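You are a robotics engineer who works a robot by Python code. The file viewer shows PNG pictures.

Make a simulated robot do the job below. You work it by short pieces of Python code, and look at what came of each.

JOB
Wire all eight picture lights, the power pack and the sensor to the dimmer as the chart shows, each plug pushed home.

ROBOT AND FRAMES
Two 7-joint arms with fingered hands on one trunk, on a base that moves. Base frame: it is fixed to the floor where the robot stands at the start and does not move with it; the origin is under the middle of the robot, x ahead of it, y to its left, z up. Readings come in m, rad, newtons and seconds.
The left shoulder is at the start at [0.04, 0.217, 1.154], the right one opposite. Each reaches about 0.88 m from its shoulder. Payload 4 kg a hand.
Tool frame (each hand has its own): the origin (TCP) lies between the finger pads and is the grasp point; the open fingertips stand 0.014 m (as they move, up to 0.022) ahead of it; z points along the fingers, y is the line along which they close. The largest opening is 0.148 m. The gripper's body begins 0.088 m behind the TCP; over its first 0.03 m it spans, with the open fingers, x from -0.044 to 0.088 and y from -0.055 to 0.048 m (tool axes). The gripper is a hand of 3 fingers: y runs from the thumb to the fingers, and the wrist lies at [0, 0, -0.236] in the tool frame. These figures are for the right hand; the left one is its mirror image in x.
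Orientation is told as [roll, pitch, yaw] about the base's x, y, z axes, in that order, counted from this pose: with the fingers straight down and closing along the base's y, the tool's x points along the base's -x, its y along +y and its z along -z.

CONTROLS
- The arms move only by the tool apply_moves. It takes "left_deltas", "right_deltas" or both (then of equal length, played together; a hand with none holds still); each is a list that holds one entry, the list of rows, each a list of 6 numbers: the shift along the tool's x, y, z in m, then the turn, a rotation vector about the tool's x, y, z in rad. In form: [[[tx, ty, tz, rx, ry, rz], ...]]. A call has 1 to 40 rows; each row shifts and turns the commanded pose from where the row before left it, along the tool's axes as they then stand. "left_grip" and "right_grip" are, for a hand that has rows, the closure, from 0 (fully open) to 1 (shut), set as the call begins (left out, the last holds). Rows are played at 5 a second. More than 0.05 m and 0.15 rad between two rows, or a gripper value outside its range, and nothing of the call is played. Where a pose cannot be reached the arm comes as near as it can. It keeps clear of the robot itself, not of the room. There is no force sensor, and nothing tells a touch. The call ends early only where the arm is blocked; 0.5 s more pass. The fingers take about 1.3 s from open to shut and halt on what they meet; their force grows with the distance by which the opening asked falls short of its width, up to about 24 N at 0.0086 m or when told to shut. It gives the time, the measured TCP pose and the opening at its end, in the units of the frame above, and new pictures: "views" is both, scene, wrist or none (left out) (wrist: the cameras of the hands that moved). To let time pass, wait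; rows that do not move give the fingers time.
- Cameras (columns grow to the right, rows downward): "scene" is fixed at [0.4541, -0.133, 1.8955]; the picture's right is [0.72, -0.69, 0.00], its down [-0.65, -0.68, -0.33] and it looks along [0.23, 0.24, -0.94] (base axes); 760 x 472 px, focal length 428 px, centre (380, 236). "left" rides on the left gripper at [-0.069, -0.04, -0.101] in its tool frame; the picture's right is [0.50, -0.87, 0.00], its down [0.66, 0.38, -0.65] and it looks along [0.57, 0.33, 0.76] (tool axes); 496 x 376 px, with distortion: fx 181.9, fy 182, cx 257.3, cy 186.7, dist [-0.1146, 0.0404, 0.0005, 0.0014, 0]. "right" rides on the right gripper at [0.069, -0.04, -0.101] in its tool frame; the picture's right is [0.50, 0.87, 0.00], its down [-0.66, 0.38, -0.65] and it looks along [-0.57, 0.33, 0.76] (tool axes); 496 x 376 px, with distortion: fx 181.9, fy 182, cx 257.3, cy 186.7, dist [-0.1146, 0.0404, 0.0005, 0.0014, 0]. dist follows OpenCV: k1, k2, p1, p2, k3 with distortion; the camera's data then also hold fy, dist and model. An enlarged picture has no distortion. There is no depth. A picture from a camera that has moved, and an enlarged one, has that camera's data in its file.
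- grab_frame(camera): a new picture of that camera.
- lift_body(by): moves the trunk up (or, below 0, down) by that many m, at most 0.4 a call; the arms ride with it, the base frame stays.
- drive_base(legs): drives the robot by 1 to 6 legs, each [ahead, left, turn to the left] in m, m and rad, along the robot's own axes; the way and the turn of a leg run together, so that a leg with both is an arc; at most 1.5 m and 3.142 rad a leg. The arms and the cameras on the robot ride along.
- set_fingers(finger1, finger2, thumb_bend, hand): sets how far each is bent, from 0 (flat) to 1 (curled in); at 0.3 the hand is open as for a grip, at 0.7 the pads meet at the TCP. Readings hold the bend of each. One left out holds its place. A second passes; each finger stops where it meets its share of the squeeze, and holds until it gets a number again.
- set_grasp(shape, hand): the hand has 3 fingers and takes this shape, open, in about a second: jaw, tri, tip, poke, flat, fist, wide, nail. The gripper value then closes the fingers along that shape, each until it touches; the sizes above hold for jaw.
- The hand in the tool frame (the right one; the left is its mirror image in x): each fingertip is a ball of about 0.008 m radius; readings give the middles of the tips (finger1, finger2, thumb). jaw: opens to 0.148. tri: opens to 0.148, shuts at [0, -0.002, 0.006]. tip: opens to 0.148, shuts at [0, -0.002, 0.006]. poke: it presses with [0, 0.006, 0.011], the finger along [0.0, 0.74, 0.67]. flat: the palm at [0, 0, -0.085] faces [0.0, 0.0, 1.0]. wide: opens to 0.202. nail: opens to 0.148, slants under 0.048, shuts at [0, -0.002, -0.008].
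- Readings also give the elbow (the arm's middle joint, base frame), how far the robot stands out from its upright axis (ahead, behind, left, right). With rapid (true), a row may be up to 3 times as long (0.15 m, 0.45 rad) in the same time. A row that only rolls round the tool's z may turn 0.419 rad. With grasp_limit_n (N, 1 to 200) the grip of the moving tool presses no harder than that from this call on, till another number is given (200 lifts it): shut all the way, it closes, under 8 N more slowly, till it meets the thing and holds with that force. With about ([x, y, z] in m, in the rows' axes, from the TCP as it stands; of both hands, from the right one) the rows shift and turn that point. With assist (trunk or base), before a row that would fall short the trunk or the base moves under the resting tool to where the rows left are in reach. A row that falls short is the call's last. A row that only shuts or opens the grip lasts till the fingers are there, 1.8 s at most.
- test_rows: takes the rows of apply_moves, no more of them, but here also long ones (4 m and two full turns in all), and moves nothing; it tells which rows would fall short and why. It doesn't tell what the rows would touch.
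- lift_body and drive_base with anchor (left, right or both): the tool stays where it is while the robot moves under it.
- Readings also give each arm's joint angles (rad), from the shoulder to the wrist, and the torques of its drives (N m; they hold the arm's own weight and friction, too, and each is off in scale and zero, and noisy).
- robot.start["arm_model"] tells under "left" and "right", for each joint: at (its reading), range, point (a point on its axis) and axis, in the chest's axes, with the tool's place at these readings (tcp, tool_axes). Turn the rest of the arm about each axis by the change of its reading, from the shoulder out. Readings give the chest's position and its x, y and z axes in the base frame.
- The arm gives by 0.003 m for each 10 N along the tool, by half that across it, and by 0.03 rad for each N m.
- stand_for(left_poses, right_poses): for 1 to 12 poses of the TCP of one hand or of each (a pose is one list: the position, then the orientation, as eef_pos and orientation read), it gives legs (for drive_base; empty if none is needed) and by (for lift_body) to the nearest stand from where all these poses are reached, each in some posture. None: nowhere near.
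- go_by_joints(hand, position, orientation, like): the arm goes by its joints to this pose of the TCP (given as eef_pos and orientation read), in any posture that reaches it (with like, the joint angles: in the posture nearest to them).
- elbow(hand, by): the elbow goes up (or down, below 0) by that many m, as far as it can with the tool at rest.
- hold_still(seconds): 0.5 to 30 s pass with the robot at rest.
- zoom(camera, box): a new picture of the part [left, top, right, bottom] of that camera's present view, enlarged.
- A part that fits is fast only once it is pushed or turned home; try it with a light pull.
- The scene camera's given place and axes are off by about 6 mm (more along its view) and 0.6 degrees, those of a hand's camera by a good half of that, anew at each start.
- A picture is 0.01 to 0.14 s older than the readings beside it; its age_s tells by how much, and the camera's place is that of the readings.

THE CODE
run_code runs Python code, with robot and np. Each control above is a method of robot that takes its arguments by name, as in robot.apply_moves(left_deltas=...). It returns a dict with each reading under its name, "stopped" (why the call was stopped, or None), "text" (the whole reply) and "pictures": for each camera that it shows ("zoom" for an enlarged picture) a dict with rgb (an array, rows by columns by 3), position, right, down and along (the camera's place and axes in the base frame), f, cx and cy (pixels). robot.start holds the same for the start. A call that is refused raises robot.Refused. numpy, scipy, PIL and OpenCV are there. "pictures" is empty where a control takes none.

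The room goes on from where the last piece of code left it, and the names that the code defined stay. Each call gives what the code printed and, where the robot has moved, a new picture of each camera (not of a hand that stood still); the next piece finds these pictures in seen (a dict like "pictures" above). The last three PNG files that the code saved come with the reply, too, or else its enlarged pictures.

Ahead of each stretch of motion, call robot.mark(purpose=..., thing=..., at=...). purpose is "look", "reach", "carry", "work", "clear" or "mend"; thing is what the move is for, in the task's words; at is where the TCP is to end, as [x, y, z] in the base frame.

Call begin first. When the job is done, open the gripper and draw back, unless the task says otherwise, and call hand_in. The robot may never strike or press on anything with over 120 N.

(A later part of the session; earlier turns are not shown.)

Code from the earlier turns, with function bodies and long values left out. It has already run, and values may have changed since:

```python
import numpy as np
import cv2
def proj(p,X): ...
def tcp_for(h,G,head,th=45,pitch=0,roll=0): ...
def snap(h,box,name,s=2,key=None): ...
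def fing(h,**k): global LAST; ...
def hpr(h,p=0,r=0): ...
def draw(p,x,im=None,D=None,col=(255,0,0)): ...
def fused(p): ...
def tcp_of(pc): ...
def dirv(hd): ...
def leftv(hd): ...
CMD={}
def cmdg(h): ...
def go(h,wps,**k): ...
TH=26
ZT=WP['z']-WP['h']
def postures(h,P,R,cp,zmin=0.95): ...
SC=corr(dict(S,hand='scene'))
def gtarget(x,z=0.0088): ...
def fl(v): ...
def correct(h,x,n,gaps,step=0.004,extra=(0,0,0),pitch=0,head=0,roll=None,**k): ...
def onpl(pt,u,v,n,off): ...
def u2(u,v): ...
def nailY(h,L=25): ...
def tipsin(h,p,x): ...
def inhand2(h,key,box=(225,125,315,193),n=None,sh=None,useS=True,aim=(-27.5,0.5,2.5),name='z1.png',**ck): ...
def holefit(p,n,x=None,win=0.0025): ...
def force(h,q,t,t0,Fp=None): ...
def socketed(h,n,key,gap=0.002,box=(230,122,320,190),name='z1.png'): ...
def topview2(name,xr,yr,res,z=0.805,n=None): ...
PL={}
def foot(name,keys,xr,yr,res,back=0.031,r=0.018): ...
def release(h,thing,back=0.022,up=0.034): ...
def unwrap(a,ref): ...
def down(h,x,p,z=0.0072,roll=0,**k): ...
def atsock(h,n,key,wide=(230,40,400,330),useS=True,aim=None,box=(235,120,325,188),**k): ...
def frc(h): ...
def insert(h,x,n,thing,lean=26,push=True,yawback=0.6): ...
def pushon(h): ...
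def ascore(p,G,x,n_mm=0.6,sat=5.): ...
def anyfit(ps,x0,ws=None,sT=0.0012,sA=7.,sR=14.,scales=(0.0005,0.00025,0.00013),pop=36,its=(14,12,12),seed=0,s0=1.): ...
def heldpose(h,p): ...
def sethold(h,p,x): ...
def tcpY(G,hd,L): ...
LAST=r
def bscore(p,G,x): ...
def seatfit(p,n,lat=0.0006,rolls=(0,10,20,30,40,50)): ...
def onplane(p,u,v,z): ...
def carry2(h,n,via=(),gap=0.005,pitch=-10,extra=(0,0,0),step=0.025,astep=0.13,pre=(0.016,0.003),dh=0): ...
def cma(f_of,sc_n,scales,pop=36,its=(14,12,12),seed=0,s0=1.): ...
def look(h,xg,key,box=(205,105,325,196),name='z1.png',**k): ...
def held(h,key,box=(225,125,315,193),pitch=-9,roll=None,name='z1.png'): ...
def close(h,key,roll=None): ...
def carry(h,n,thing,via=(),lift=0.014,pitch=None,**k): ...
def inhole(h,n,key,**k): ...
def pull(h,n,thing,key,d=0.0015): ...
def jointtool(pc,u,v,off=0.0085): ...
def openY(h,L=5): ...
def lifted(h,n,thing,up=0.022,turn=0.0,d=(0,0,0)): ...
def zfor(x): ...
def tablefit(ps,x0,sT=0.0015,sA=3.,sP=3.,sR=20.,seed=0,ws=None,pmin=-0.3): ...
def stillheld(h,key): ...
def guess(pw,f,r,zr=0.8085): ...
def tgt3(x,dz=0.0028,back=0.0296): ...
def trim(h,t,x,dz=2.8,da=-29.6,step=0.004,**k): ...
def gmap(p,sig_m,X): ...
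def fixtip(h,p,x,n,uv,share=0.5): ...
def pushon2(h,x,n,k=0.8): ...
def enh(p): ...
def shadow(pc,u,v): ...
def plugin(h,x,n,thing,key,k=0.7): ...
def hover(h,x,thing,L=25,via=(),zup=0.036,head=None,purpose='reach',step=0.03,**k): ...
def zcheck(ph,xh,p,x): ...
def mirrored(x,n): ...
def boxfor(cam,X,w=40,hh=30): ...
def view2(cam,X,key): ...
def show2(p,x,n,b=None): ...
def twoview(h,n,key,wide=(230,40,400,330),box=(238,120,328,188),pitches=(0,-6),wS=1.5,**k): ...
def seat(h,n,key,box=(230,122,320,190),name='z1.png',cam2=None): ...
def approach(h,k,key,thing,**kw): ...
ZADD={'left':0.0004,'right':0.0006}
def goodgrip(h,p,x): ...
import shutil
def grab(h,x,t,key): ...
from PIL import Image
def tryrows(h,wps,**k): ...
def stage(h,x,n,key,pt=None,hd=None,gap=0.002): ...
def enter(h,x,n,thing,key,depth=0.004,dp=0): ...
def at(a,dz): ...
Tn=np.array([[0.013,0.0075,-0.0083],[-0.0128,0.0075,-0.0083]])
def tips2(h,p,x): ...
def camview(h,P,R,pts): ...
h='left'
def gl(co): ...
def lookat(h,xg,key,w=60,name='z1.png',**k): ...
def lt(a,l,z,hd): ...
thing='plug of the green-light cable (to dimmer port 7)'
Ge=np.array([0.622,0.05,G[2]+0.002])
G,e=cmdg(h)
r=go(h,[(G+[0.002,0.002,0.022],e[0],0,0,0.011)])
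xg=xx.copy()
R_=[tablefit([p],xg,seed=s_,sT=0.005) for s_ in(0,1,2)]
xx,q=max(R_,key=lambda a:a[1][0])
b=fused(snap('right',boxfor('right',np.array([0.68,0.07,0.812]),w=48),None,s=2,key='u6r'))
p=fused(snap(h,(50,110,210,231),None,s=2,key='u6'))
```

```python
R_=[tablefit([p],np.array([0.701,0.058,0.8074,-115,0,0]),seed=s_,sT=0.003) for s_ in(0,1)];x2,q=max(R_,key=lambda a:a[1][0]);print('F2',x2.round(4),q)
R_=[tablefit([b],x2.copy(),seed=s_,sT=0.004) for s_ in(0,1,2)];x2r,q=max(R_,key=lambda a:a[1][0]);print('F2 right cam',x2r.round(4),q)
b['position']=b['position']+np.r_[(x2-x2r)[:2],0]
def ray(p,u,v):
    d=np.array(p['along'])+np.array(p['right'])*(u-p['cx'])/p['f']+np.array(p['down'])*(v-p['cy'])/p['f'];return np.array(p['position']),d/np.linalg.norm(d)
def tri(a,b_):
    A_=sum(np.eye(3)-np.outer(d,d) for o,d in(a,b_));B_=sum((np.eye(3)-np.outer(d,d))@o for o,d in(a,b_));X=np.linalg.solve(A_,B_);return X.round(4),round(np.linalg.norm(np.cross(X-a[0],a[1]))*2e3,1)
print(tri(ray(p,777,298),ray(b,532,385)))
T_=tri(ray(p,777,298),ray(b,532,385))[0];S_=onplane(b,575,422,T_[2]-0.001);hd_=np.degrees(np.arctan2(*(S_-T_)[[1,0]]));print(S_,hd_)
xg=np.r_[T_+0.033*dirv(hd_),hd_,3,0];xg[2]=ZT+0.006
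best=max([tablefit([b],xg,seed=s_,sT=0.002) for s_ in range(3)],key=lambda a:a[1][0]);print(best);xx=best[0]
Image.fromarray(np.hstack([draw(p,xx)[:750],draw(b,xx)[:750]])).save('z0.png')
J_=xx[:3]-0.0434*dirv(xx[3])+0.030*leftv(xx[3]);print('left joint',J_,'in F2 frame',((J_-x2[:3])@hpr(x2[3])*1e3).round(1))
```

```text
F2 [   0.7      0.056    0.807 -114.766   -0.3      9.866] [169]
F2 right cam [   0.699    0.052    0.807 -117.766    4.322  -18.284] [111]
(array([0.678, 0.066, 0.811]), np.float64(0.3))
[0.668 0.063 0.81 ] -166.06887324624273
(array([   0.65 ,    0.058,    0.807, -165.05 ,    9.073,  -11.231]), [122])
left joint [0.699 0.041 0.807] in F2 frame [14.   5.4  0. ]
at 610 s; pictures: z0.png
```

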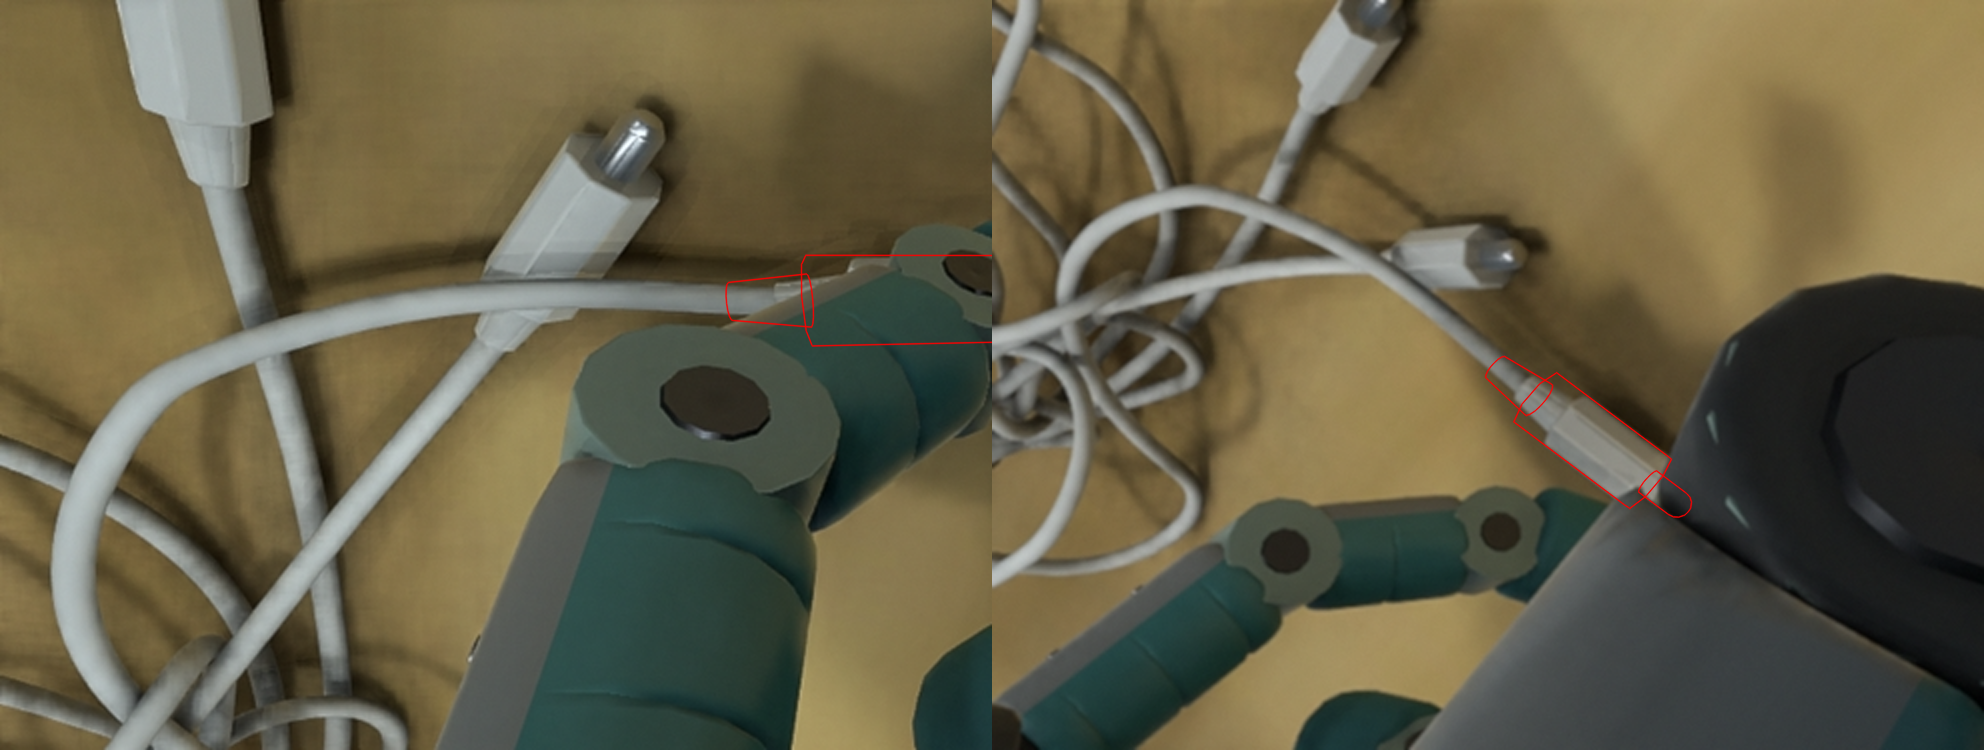

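```python
PL['F2']=x2.copy();PL['F1']=np.array([0.6455,0.058,0.8074,-166,6,0])
nailY(h,25);G0,e0=cmdg(h);Gj=gtarget(PL['F1'],0.012);print(G0,e0)
for hd in(-166,-160):
    print(hd,tryrows(h,[(Gj+[0,0,0.036],hd,0,0,0.05),(Gj,hd,0,0,0.05)],astep=0.14)[:200],postures(h,*tcp_for(h,Gj,hd,TH),np.array(LAST['chest position'])))
```

```text
[0.624 0.052 0.853] [-128.   19.    0.]
-166 every row is in reach
left fingertips at the last pose, as now bent (base frame): [[0.673, 0.047, 0.796], [0.666, 0.08, 0.795], [0.704, 0.071, 0.829]] {1: (0.13, array([ 1.6,  0.2, -1.9,  0.9, -1.6,  2. , -2.9])), -1: (0.58, array([ 1.5,  0.2, -1.6,  0.9,  1.1, -2.2,  0.2]))}
-160 every row is in reach
left fingertips at the last pose, as now bent (base frame): [[0.675, 0.047, 0.796], [0.664, 0.079, 0.795], [0.703, 0.075, 0.829]] {1: (0.27, array([ 1.6,  0.2, -1.9,  0.9, -1.6,  2. , -2.7])), -1: (0.61, array([ 1.5,  0.2, -1.5,  0.9,  1.1, -2.2,  0.3]))}
at 610 s; pictures: scene
```

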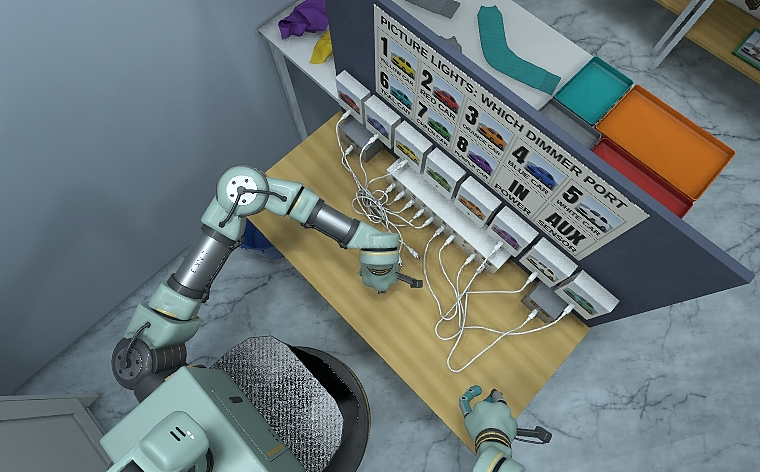

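```python
r=hover(h,PL['F1'],thing,L=20,head=-163,via=[(np.array([0.648,0.06,0.856]),-145,8,0,0.02)],zup=0.04)
p,x=look(h,PL['F1'],'v1a',name=None,sT=0.003);tipsin(h,p,x)
b=view2('right',x[:3]-0.02*dirv(x[3]),'v1r');b['position']=b['position']+np.r_[(x2-x2r)[:2],0]
Image.fromarray(np.hstack([draw(p,x)[:750],draw(b,x)[:750]])).save('z0.png')
```

```text
t 611.2 left stop None G [0.677 0.063 0.847] hpr [-163.     0.    -0.3] meas-cmd mm [-0.7 -3.6 -2.6] [ 0.01  0.   -0.29] q [ 1.8   0.18 -2.05  1.06 -1.41  1.8  -2.68] tq [20.7  2.   5.4 -2.8  0.2  0.2  0.2]
bend [0.71, 0.71, 1.0] r [0.015 0.015 0.028] z [-0.008 -0.008 -0.039] pair dist 0.0388
elbow [0.5271, 0.2557, 1.1252]
hand plug [0.644, 0.0559, 0.8074, -162.8261, 6.148, 27.9509] [[243], [243]] vs guess [-1.5 -2.1  0.   3.2  0.1  0. ]
tips in plug frame [[-38.7, 15.5, 34.3], [-37.8, -10.8, 34.9]]
at 612 s; pictures: scene, left, z0.png
```

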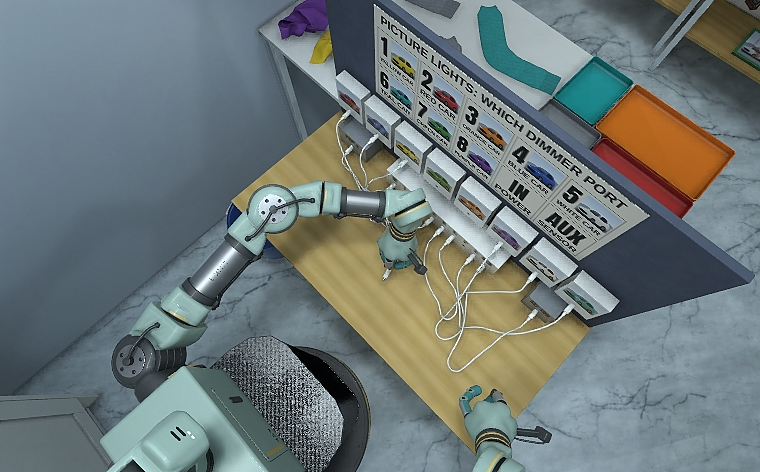

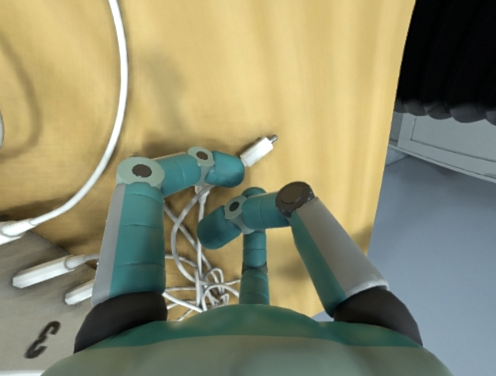

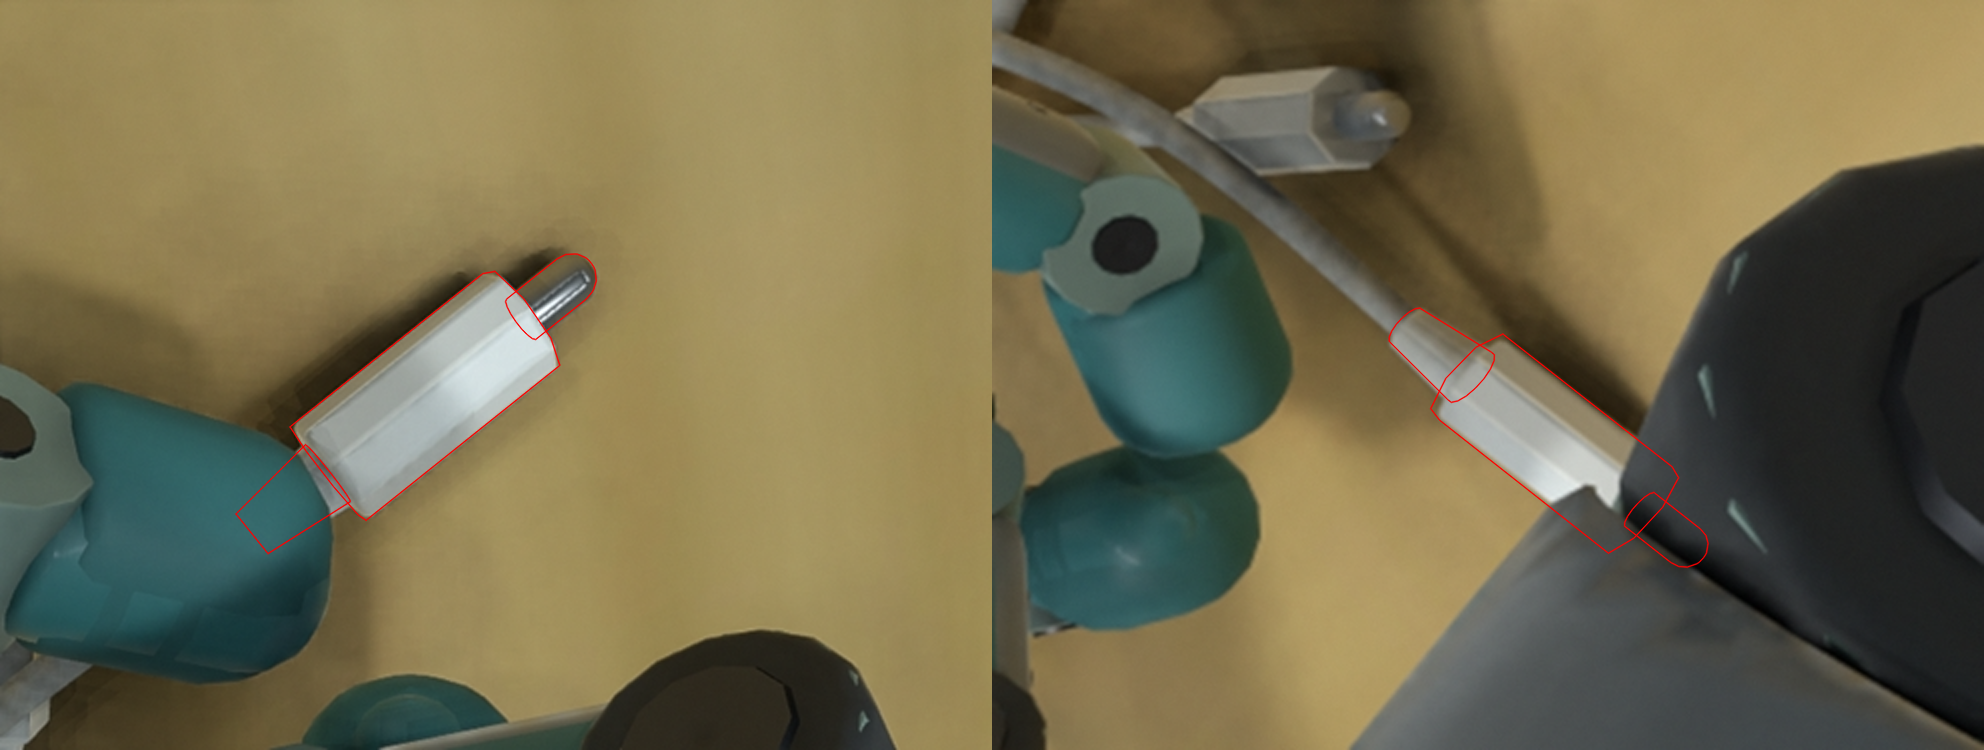

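```python
r=down(h,x,p,z=zfor(x)+ZADD[h],roll=1.5);p,x=look(h,x,'v1b',box=(215,115,325,198));t=tipsin(h,p,x)
def tips2(h,p,x):
    P,R=tcp_of(p);T=Tn*([1,1,1] if h=='right' else [-1,1,1])
    a=((P+T@R.T-x[:3])@hpr(x[3],x[4])*1e3);xx,q,m=anyfit([p],x.copy(),its=(10,8,6));b=((P+T@R.T-xx[:3])@hpr(xx[3],xx[4])*1e3)
    print('table fit',a.round(1).tolist(),'free fit',b.round(1).tolist(),q,xx[3:5].round(1));return (a+b)/2
t2=tips2(h,p,x)
```

```text
t 614.0 left stop None G [0.673 0.066 0.812] hpr [-162.8    0.2    1.3] meas-cmd mm [ 0.4 -0.4 -3.8] [ 0.05  0.38 -0.39] q [ 1.74  0.22 -2.03  1.13 -1.42  1.7  -2.62] tq [19.8  1.1  5.4 -2.5  0.2  0.1  0.2]
force [-0.  -0.6 -0.7] [[-0.0129, 0.0079, -0.0084], [0.0134, 0.0068, -0.0084]]
hand plug [0.6454, 0.0562, 0.8074, -162.7386, 6.2175, 21.3658] [[233], [233]] vs guess [ 1.4  0.3  0.   0.1  0.1 -0. ]
tips in plug frame [[-29.6, 11.7, 0.7], [-28.5, -14.6, 0.6]]
table fit [[-29.1, 11.8, 0.8], [-29.1, -14.0, 0.2]] free fit [[-29.2, 12.1, 1.3], [-29.3, -13.6, 0.7]] [234] [-162.6    6.1]
at 614 s; pictures: scene, left, z1.png
```

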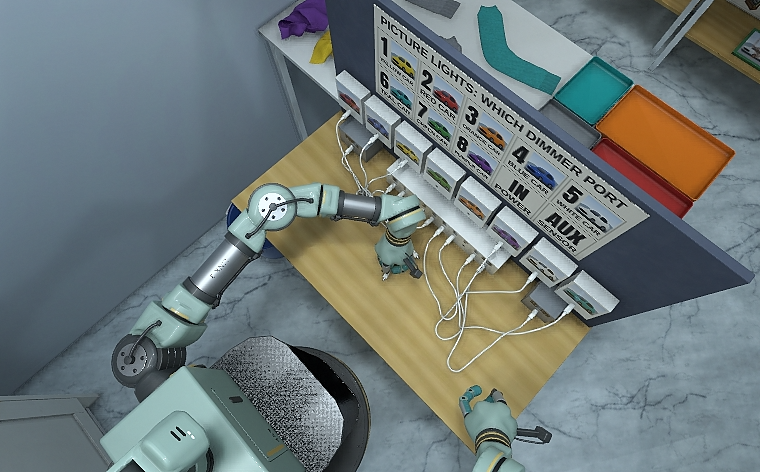

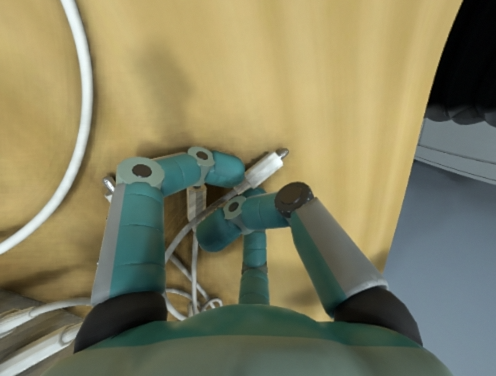

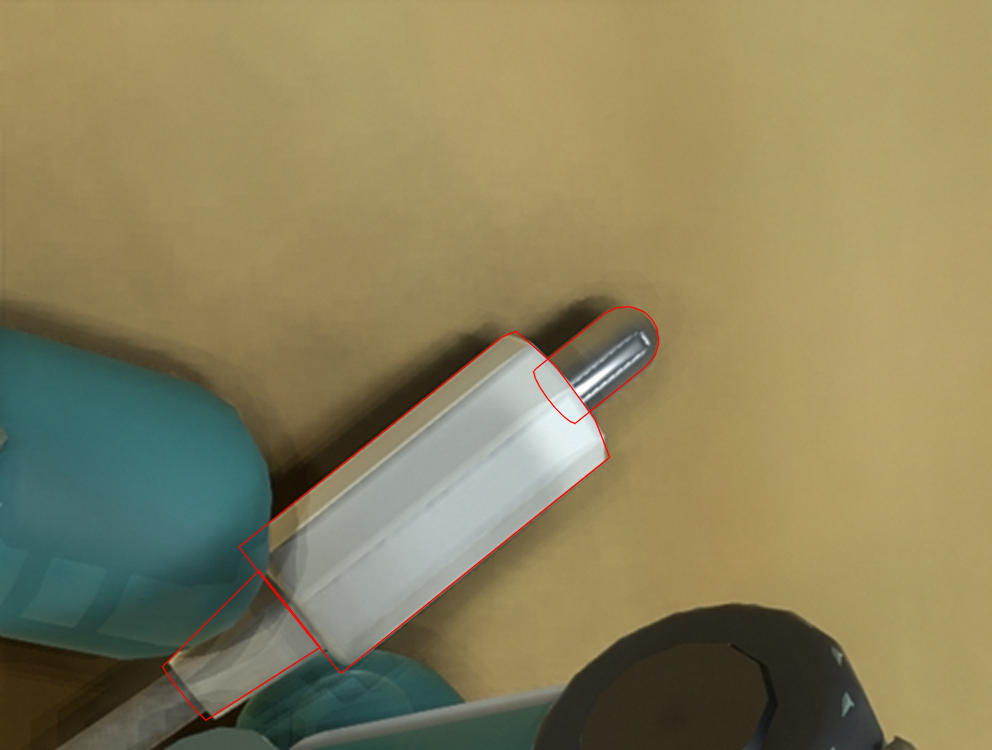

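```python
r=trim(h,t2,x,dz=2.8,da=-29.9)
p,x=look(h,x,'v2c',box=(215,115,325,198),name=None);t=tips2(h,p,x)
if 1.7<t[:,2].mean()<4.0:
    p,x=close(h,'v2d',roll=x[5]);shutil.move('z1.png','z0.png');ok=goodgrip(h,p,x);print(x,cmdg(h))
```

```text
trim [-0.7  0.9  2.1]
t 614.9 left stop None G [0.674 0.065 0.815] hpr [-162.8    0.1    1.3] meas-cmd mm [ 1.1 -1.  -2.9] [ 0.05  0.32 -0.39] q [ 1.74  0.21 -2.03  1.12 -1.42  1.7  -2.62] tq [20.5  1.8  5.4 -2.2  0.3  0.2  0.1]
hand plug [0.6452, 0.0567, 0.8074, -162.3201, 5.6855, 23.3847] [[237], [237]] vs guess [-0.3  0.5  0.   0.4 -0.5  0. ]
table fit [[-29.9, 14.2, 4.4], [-30.0, -11.6, 3.8]] free fit [[-29.9, 14.4, 4.8], [-30.1, -11.4, 4.2]] [238] [-162.3    5.7]
at 615 s; pictures: scene, 1778_zoom.png
```

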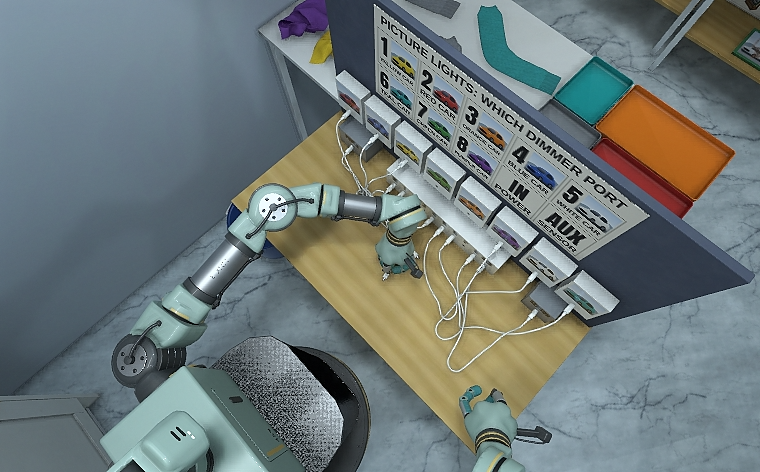

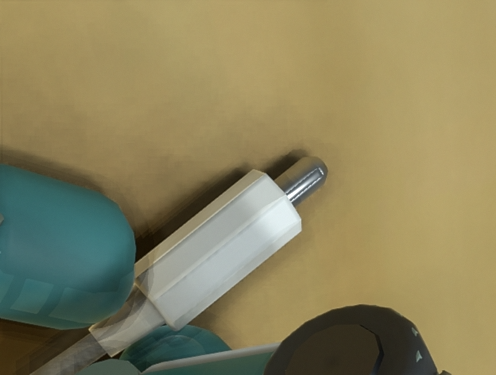

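```python
G,e=cmdg(h);r=go(h,[(G+hpr(x[3])@np.array([0,-0.0009,-0.0012]),*e,0.004)])
p,x=look(h,x,'v2e',box=(215,115,325,198),name=None);t=tips2(h,p,x)
if 1.3<t[:,2].mean()<3.9:
    p,x=close(h,'v2f',roll=x[5]);shutil.move('z1.png','z0.png');ok=goodgrip(h,p,x);print(x,cmdg(h))
```

```text
t 615.7 left stop None G [0.673 0.065 0.813] hpr [-162.8    0.2    1.3] meas-cmd mm [ 0.4 -1.4 -4.1] [ 0.05  0.38 -0.39] q [ 1.74  0.22 -2.03  1.12 -1.42  1.7  -2.62] tq [19.8  1.8  5.4 -2.   0.2  0.1  0.1]
hand plug [0.6454, 0.0556, 0.8074, -162.7051, 6.294, 21.484] [[235], [235]] vs guess [ 0.2 -1.1  0.  -0.4  0.6 -0. ]
table fit [[-29.6, 12.4, 1.6], [-29.6, -13.4, 1.0]] free fit [[-30.0, 13.1, 2.4], [-29.9, -12.7, 1.8]] [238] [-162.8    7.1]
bend [0.75, 0.75, 1.0] r [0.01  0.008 0.028] z [-0.011 -0.011 -0.039] pair dist 0.0396
[[-0.0095, 0.0013, -0.0112], [0.0081, -0.0004, -0.0114]] tip distance 17.7
score [[233], [233]] slide -1.3 in hand: yaw,pitch [ 6.4 -9. ] tips [[-30.0, 11.3, 3.7], [-30.3, -6.4, 4.1]]
good grip True
[   0.639    0.053    0.818 -156.665   -8.939   28.605] (array([0.639, 0.055, 0.822]), array([-156.745,   -9.352,    1.694]))
at 617 s; pictures: scene, z0.png
```

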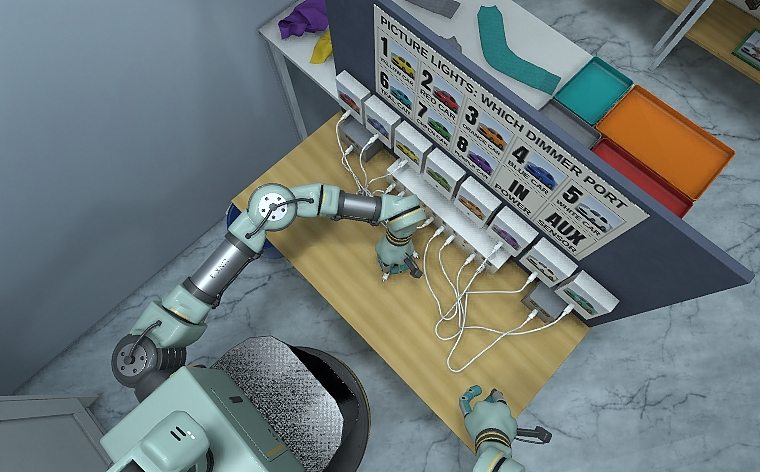

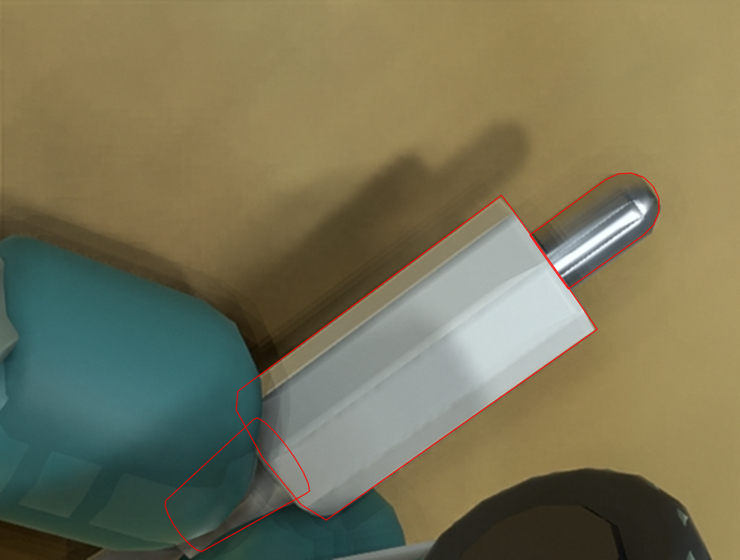

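```python
b=fused(snap('right',boxfor('right',np.array([0.78,-0.04,0.84]),w=60),None,s=2,key='v3r'))
im=b['rgb'].copy()
# port 6 cord as seen in the last free top view, at trial heights
pts=[(0.80,0.005),(0.78,-0.012),(0.768,-0.035),(0.758,-0.06),(0.752,-0.085)]
C_=np.array(SC['position'])
for xy in pts:
    for z_,col in((0.81,(255,0,0)),(0.83,(0,200,0)),(0.85,(0,0,255))):
        X=C_+(np.r_[xy,0.805]-C_)*(C_[2]-z_)/(C_[2]-0.805);cv2.circle(im,tuple(proj(b,X)[0].astype(int)),4,col,-1)
Image.fromarray(im).save('z0.png')
topview2('top.png',(0.66,0.88),(-0.2,0.08),0.0003)
```

```text
at 617 s; pictures: z0.png, top.png
```

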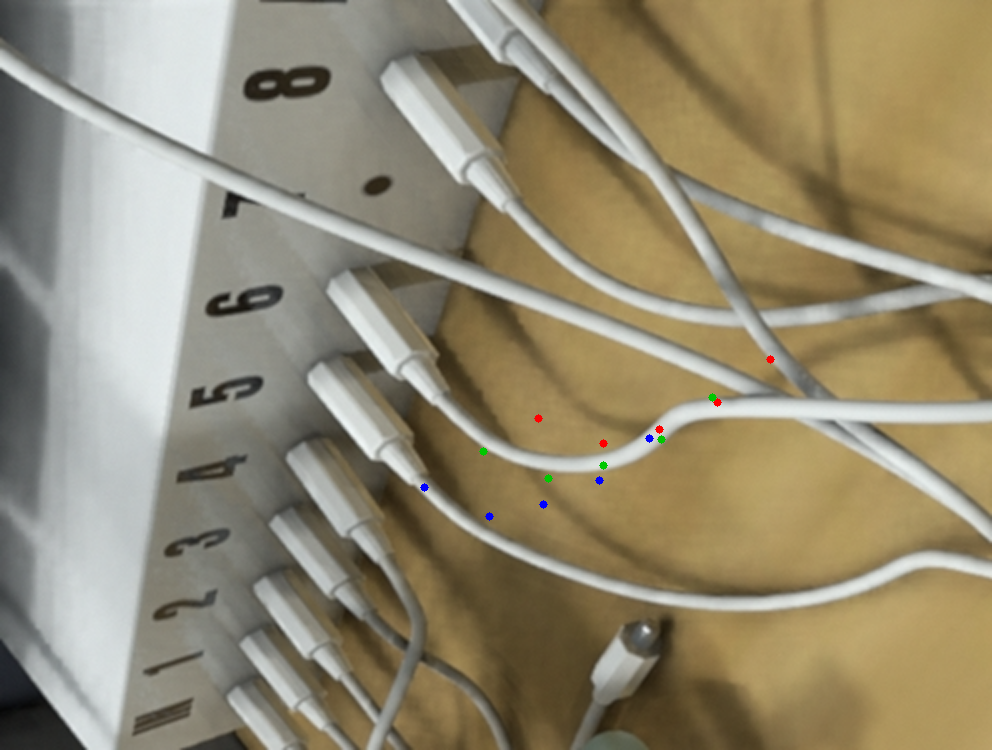

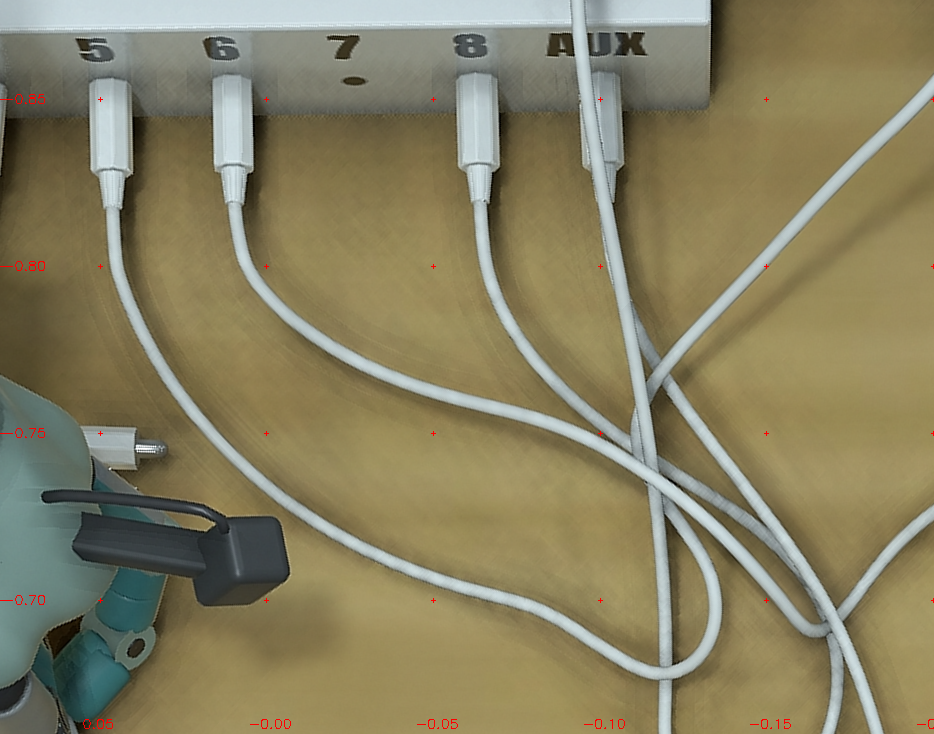

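```python
r=carry(h,'7',thing,via=[((0.652,0.005,0.87),-115),((0.72,-0.035,0.895),-60),((0.80,-0.03,0.878),-10)],gap=0.006,pitch=-9,pre=(0.005,0.018),step=0.016,dh=2,extra=(0,0.001,0.0015))
frc(h)
p,x=twoview(h,'7','v4',pitches=(0,-6))
```

```text
t 622.4 left stop None G [ 0.831 -0.028  0.826] hpr [ 2.7 -9.1  0.4] meas-cmd mm [-0.9 -0.9 -2.7] [ 0.02 -0.12  0.39] q [ 1.78 -0.08 -2.15  0.95 -1.65  1.18  0.6 ] tq [19.3  1.8  4.  -3.4 -0.2 -0.3  0.2]
[[-0.0077, 0.002, -0.0118], [0.0083, -0.0001, -0.0097]] tip distance 16.3 elbow [0.5277, 0.1631, 1.1158]
force [ 4.8 -0.1 -3.6]
locate [ 0.3  2.3 -0.4] hole [-0.   0.1 -0.1] 598 right hole [-0.3  0.9  0.8] 546
 mono [221] -11.9 slide -0.8 both [216, 124] 401 mid [-30.8   1.2   3.4] tip-socket [-5.5  1.2 -1.6] F-socket [-14.7   1.3  -3.2] head,pitch -1.2 -9.9
 mono [221] -11.8 slide -1.2 both [215, 125] 402 mid [-30.8   1.2   3.4] tip-socket [-5.5  1.1 -1.6] F-socket [-14.7   1.3  -3.2] head,pitch -1.2 -9.8
in hand: yaw,pitch [ 3.2 -9.7] tips [[-31.6, 9.3, 4.2], [-30.0, -6.8, 2.5]]
tip-socket [-5.5  1.1 -1.6] F-socket [-14.7   1.3  -3.2] head,pitch -1.2 -9.8
at 622 s; pictures: scene, left, z1.png
```

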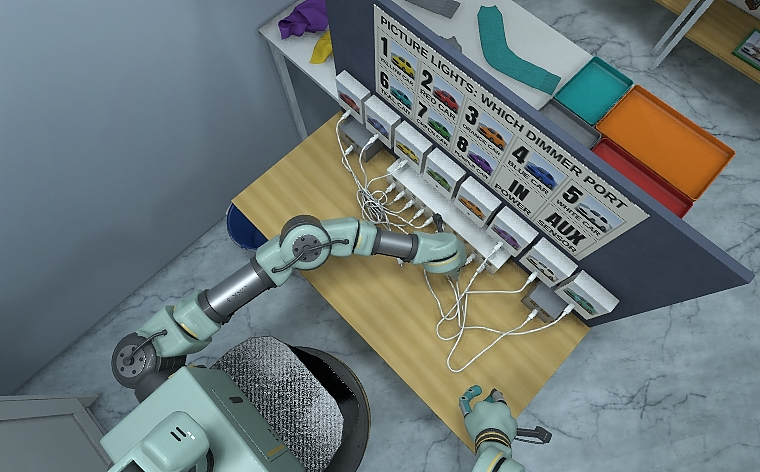

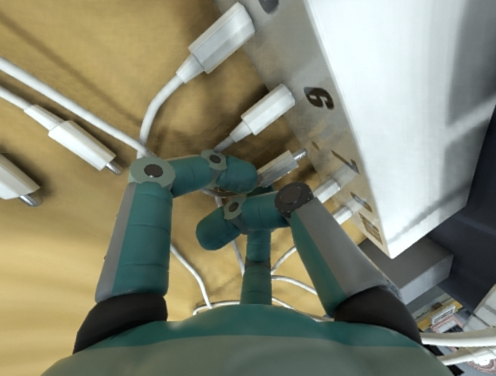

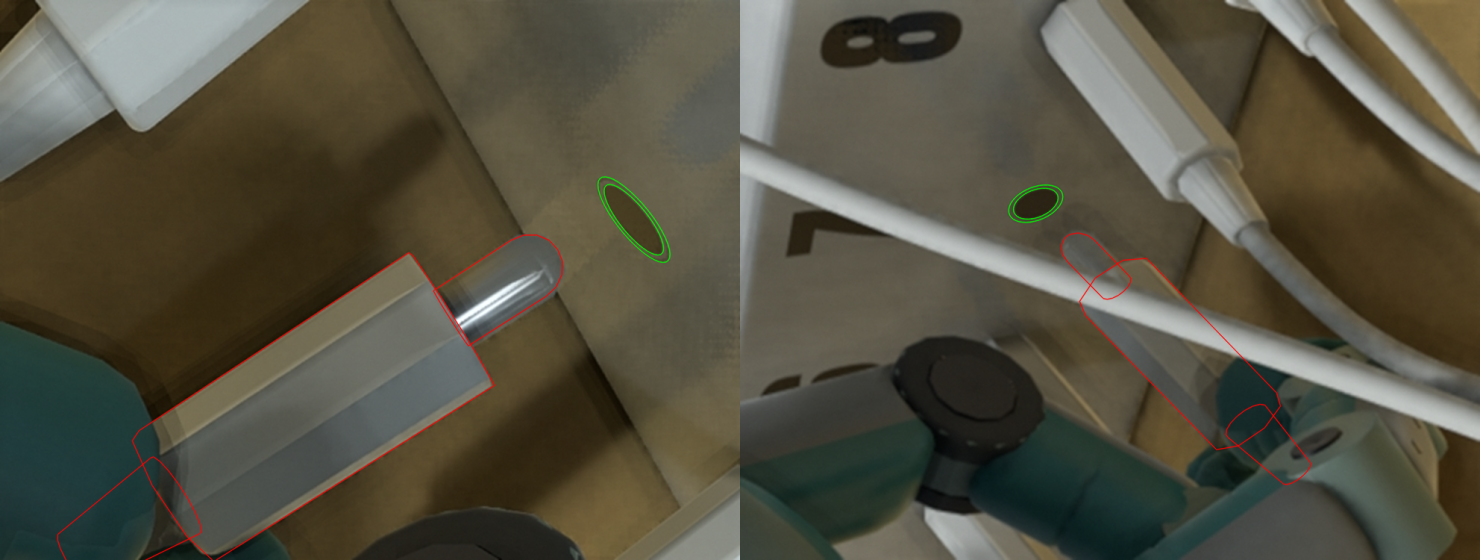

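```python
p,x=plugin(h,x,'7',thing,'v5')
```

```text
lean now 20.1 hand heading -4.5
t 624.5 None tcp [ 0.816 -0.03   0.822] meas-cmd [-0.8 -1.  -5.1] tq [22.7  3.9  4.2 -4.8 -1.  -0.8  0.2]
[[-0.0073, 0.0039, -0.0113], [0.0094, 0.0017, -0.0085]]
force [2.4 1.2 4. ]
locate [ 0.6  0.5 -0.1] hole [-1.1  1.1 -0.8] 308 right hole [-0.1 -0.  -0. ] 206
 mono [196] -3.5 slide -2.8 both [183, 148] 399 mid [-31.7   0.4   1.6] tip-socket [ 2.6  0.1 -0.1] F-socket [-6.7 -0.3 -0.4] head,pitch 1.9 -1.9
in hand: yaw,pitch [3.5 4.1] tips [[-32.8, 8.8, 2.5], [-30.6, -8.0, 0.7]]
tip-socket [ 2.6  0.1 -0.1] F-socket [-6.7 -0.3 -0.4] head,pitch 1.9 -1.9
on the axis by a slide of -0.0 tip [ 2.6  0.1 -0. ]
tail error [-0.   1.3  1.2]
t 626.3 None tcp [ 0.826 -0.031  0.828] meas-cmd [-7.3 -2.7 -4. ] tq [24.4  5.   3.7 -9.1 -2.7 -3.   0.2]
[[-0.0079, 0.01, -0.0108], [0.0089, 0.0071, -0.0082]]
force [17.  -1.5  2.3]
hand gap -0.25 126 106  right gap -1.25 69 55
at 626 s; pictures: scene, left, z0.png, z1.png
```

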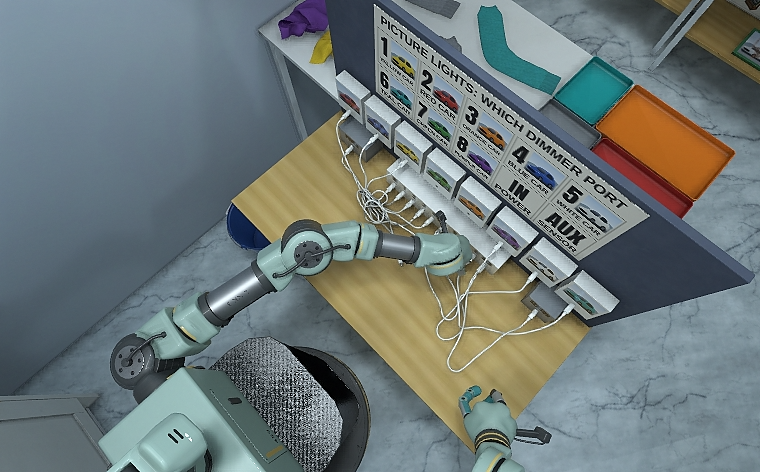

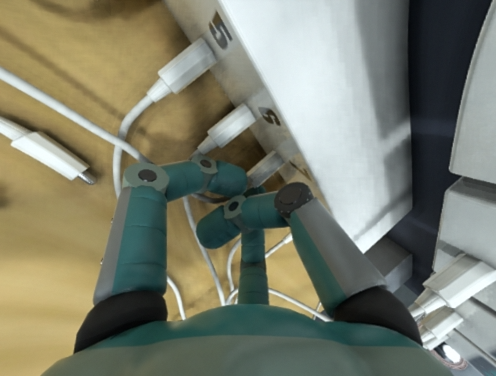

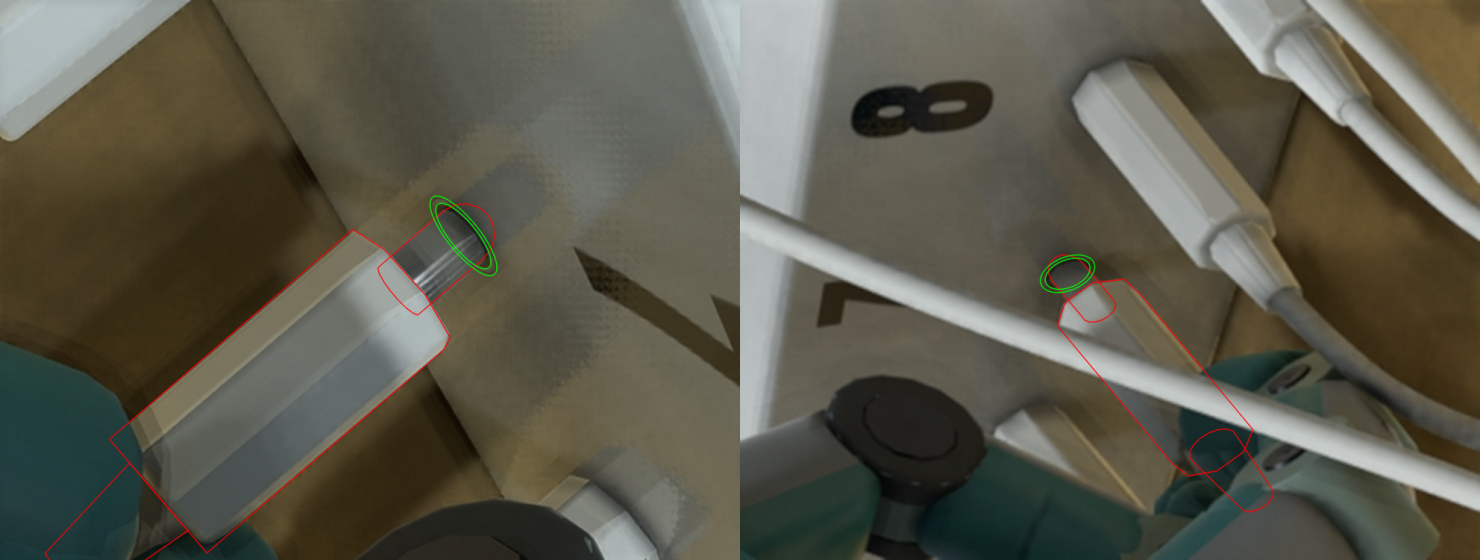

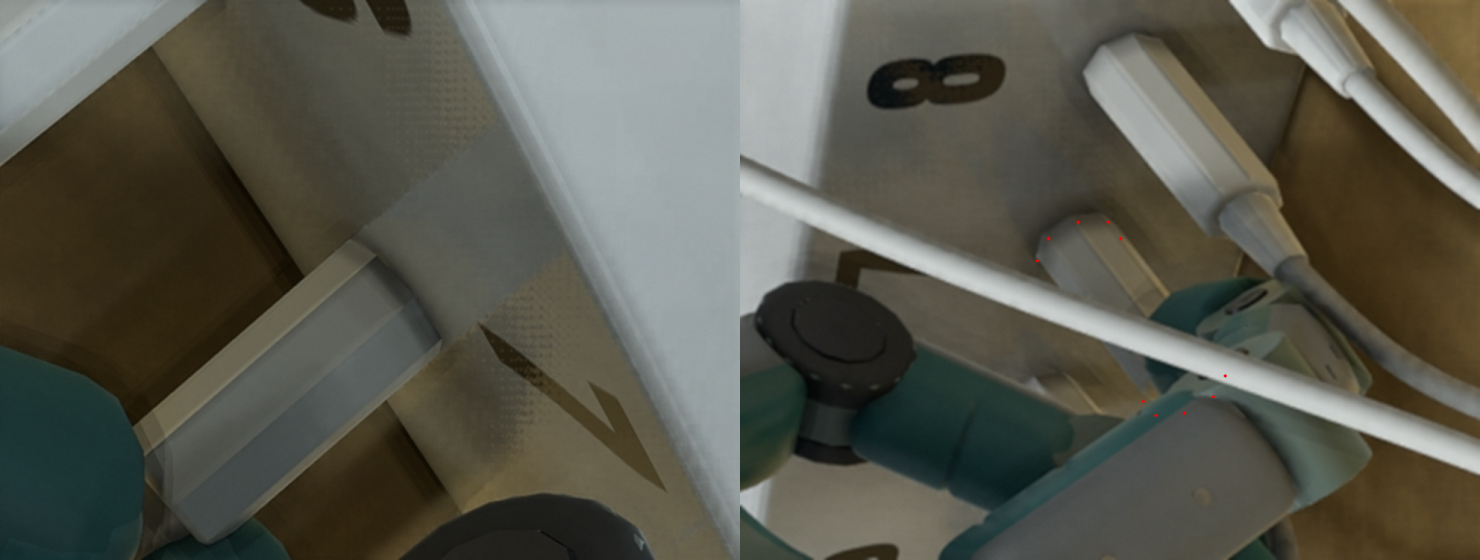

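```python
im=pull(h,'7',thing,'v6')
b=fused(snap('right',boxfor('right',np.array([0.735,0.07,0.812]),w=48),None,s=2,key='v6r'));b['position']=b['position']+np.r_[(x2-x2r)[:2],0]
p=fused(snap(h,(0,60,200,211),None,s=2,key='v6l'))
Image.fromarray(np.hstack([p['rgb'][:750],b['rgb'][:750]])).save('z0.png')
```

```text
t 627.4 None tcp [ 0.821 -0.029  0.824] meas-cmd [ 2.5 -1.1 -3.1] tq [21.   3.   4.3 -3.1  0.   0.3  0.2]
force [-4.8  2.5  4.2]
hand gap 0.25 134 104  right gap -2.0 83 63
at 627 s; pictures: scene, left, z1.png, z0.png
```

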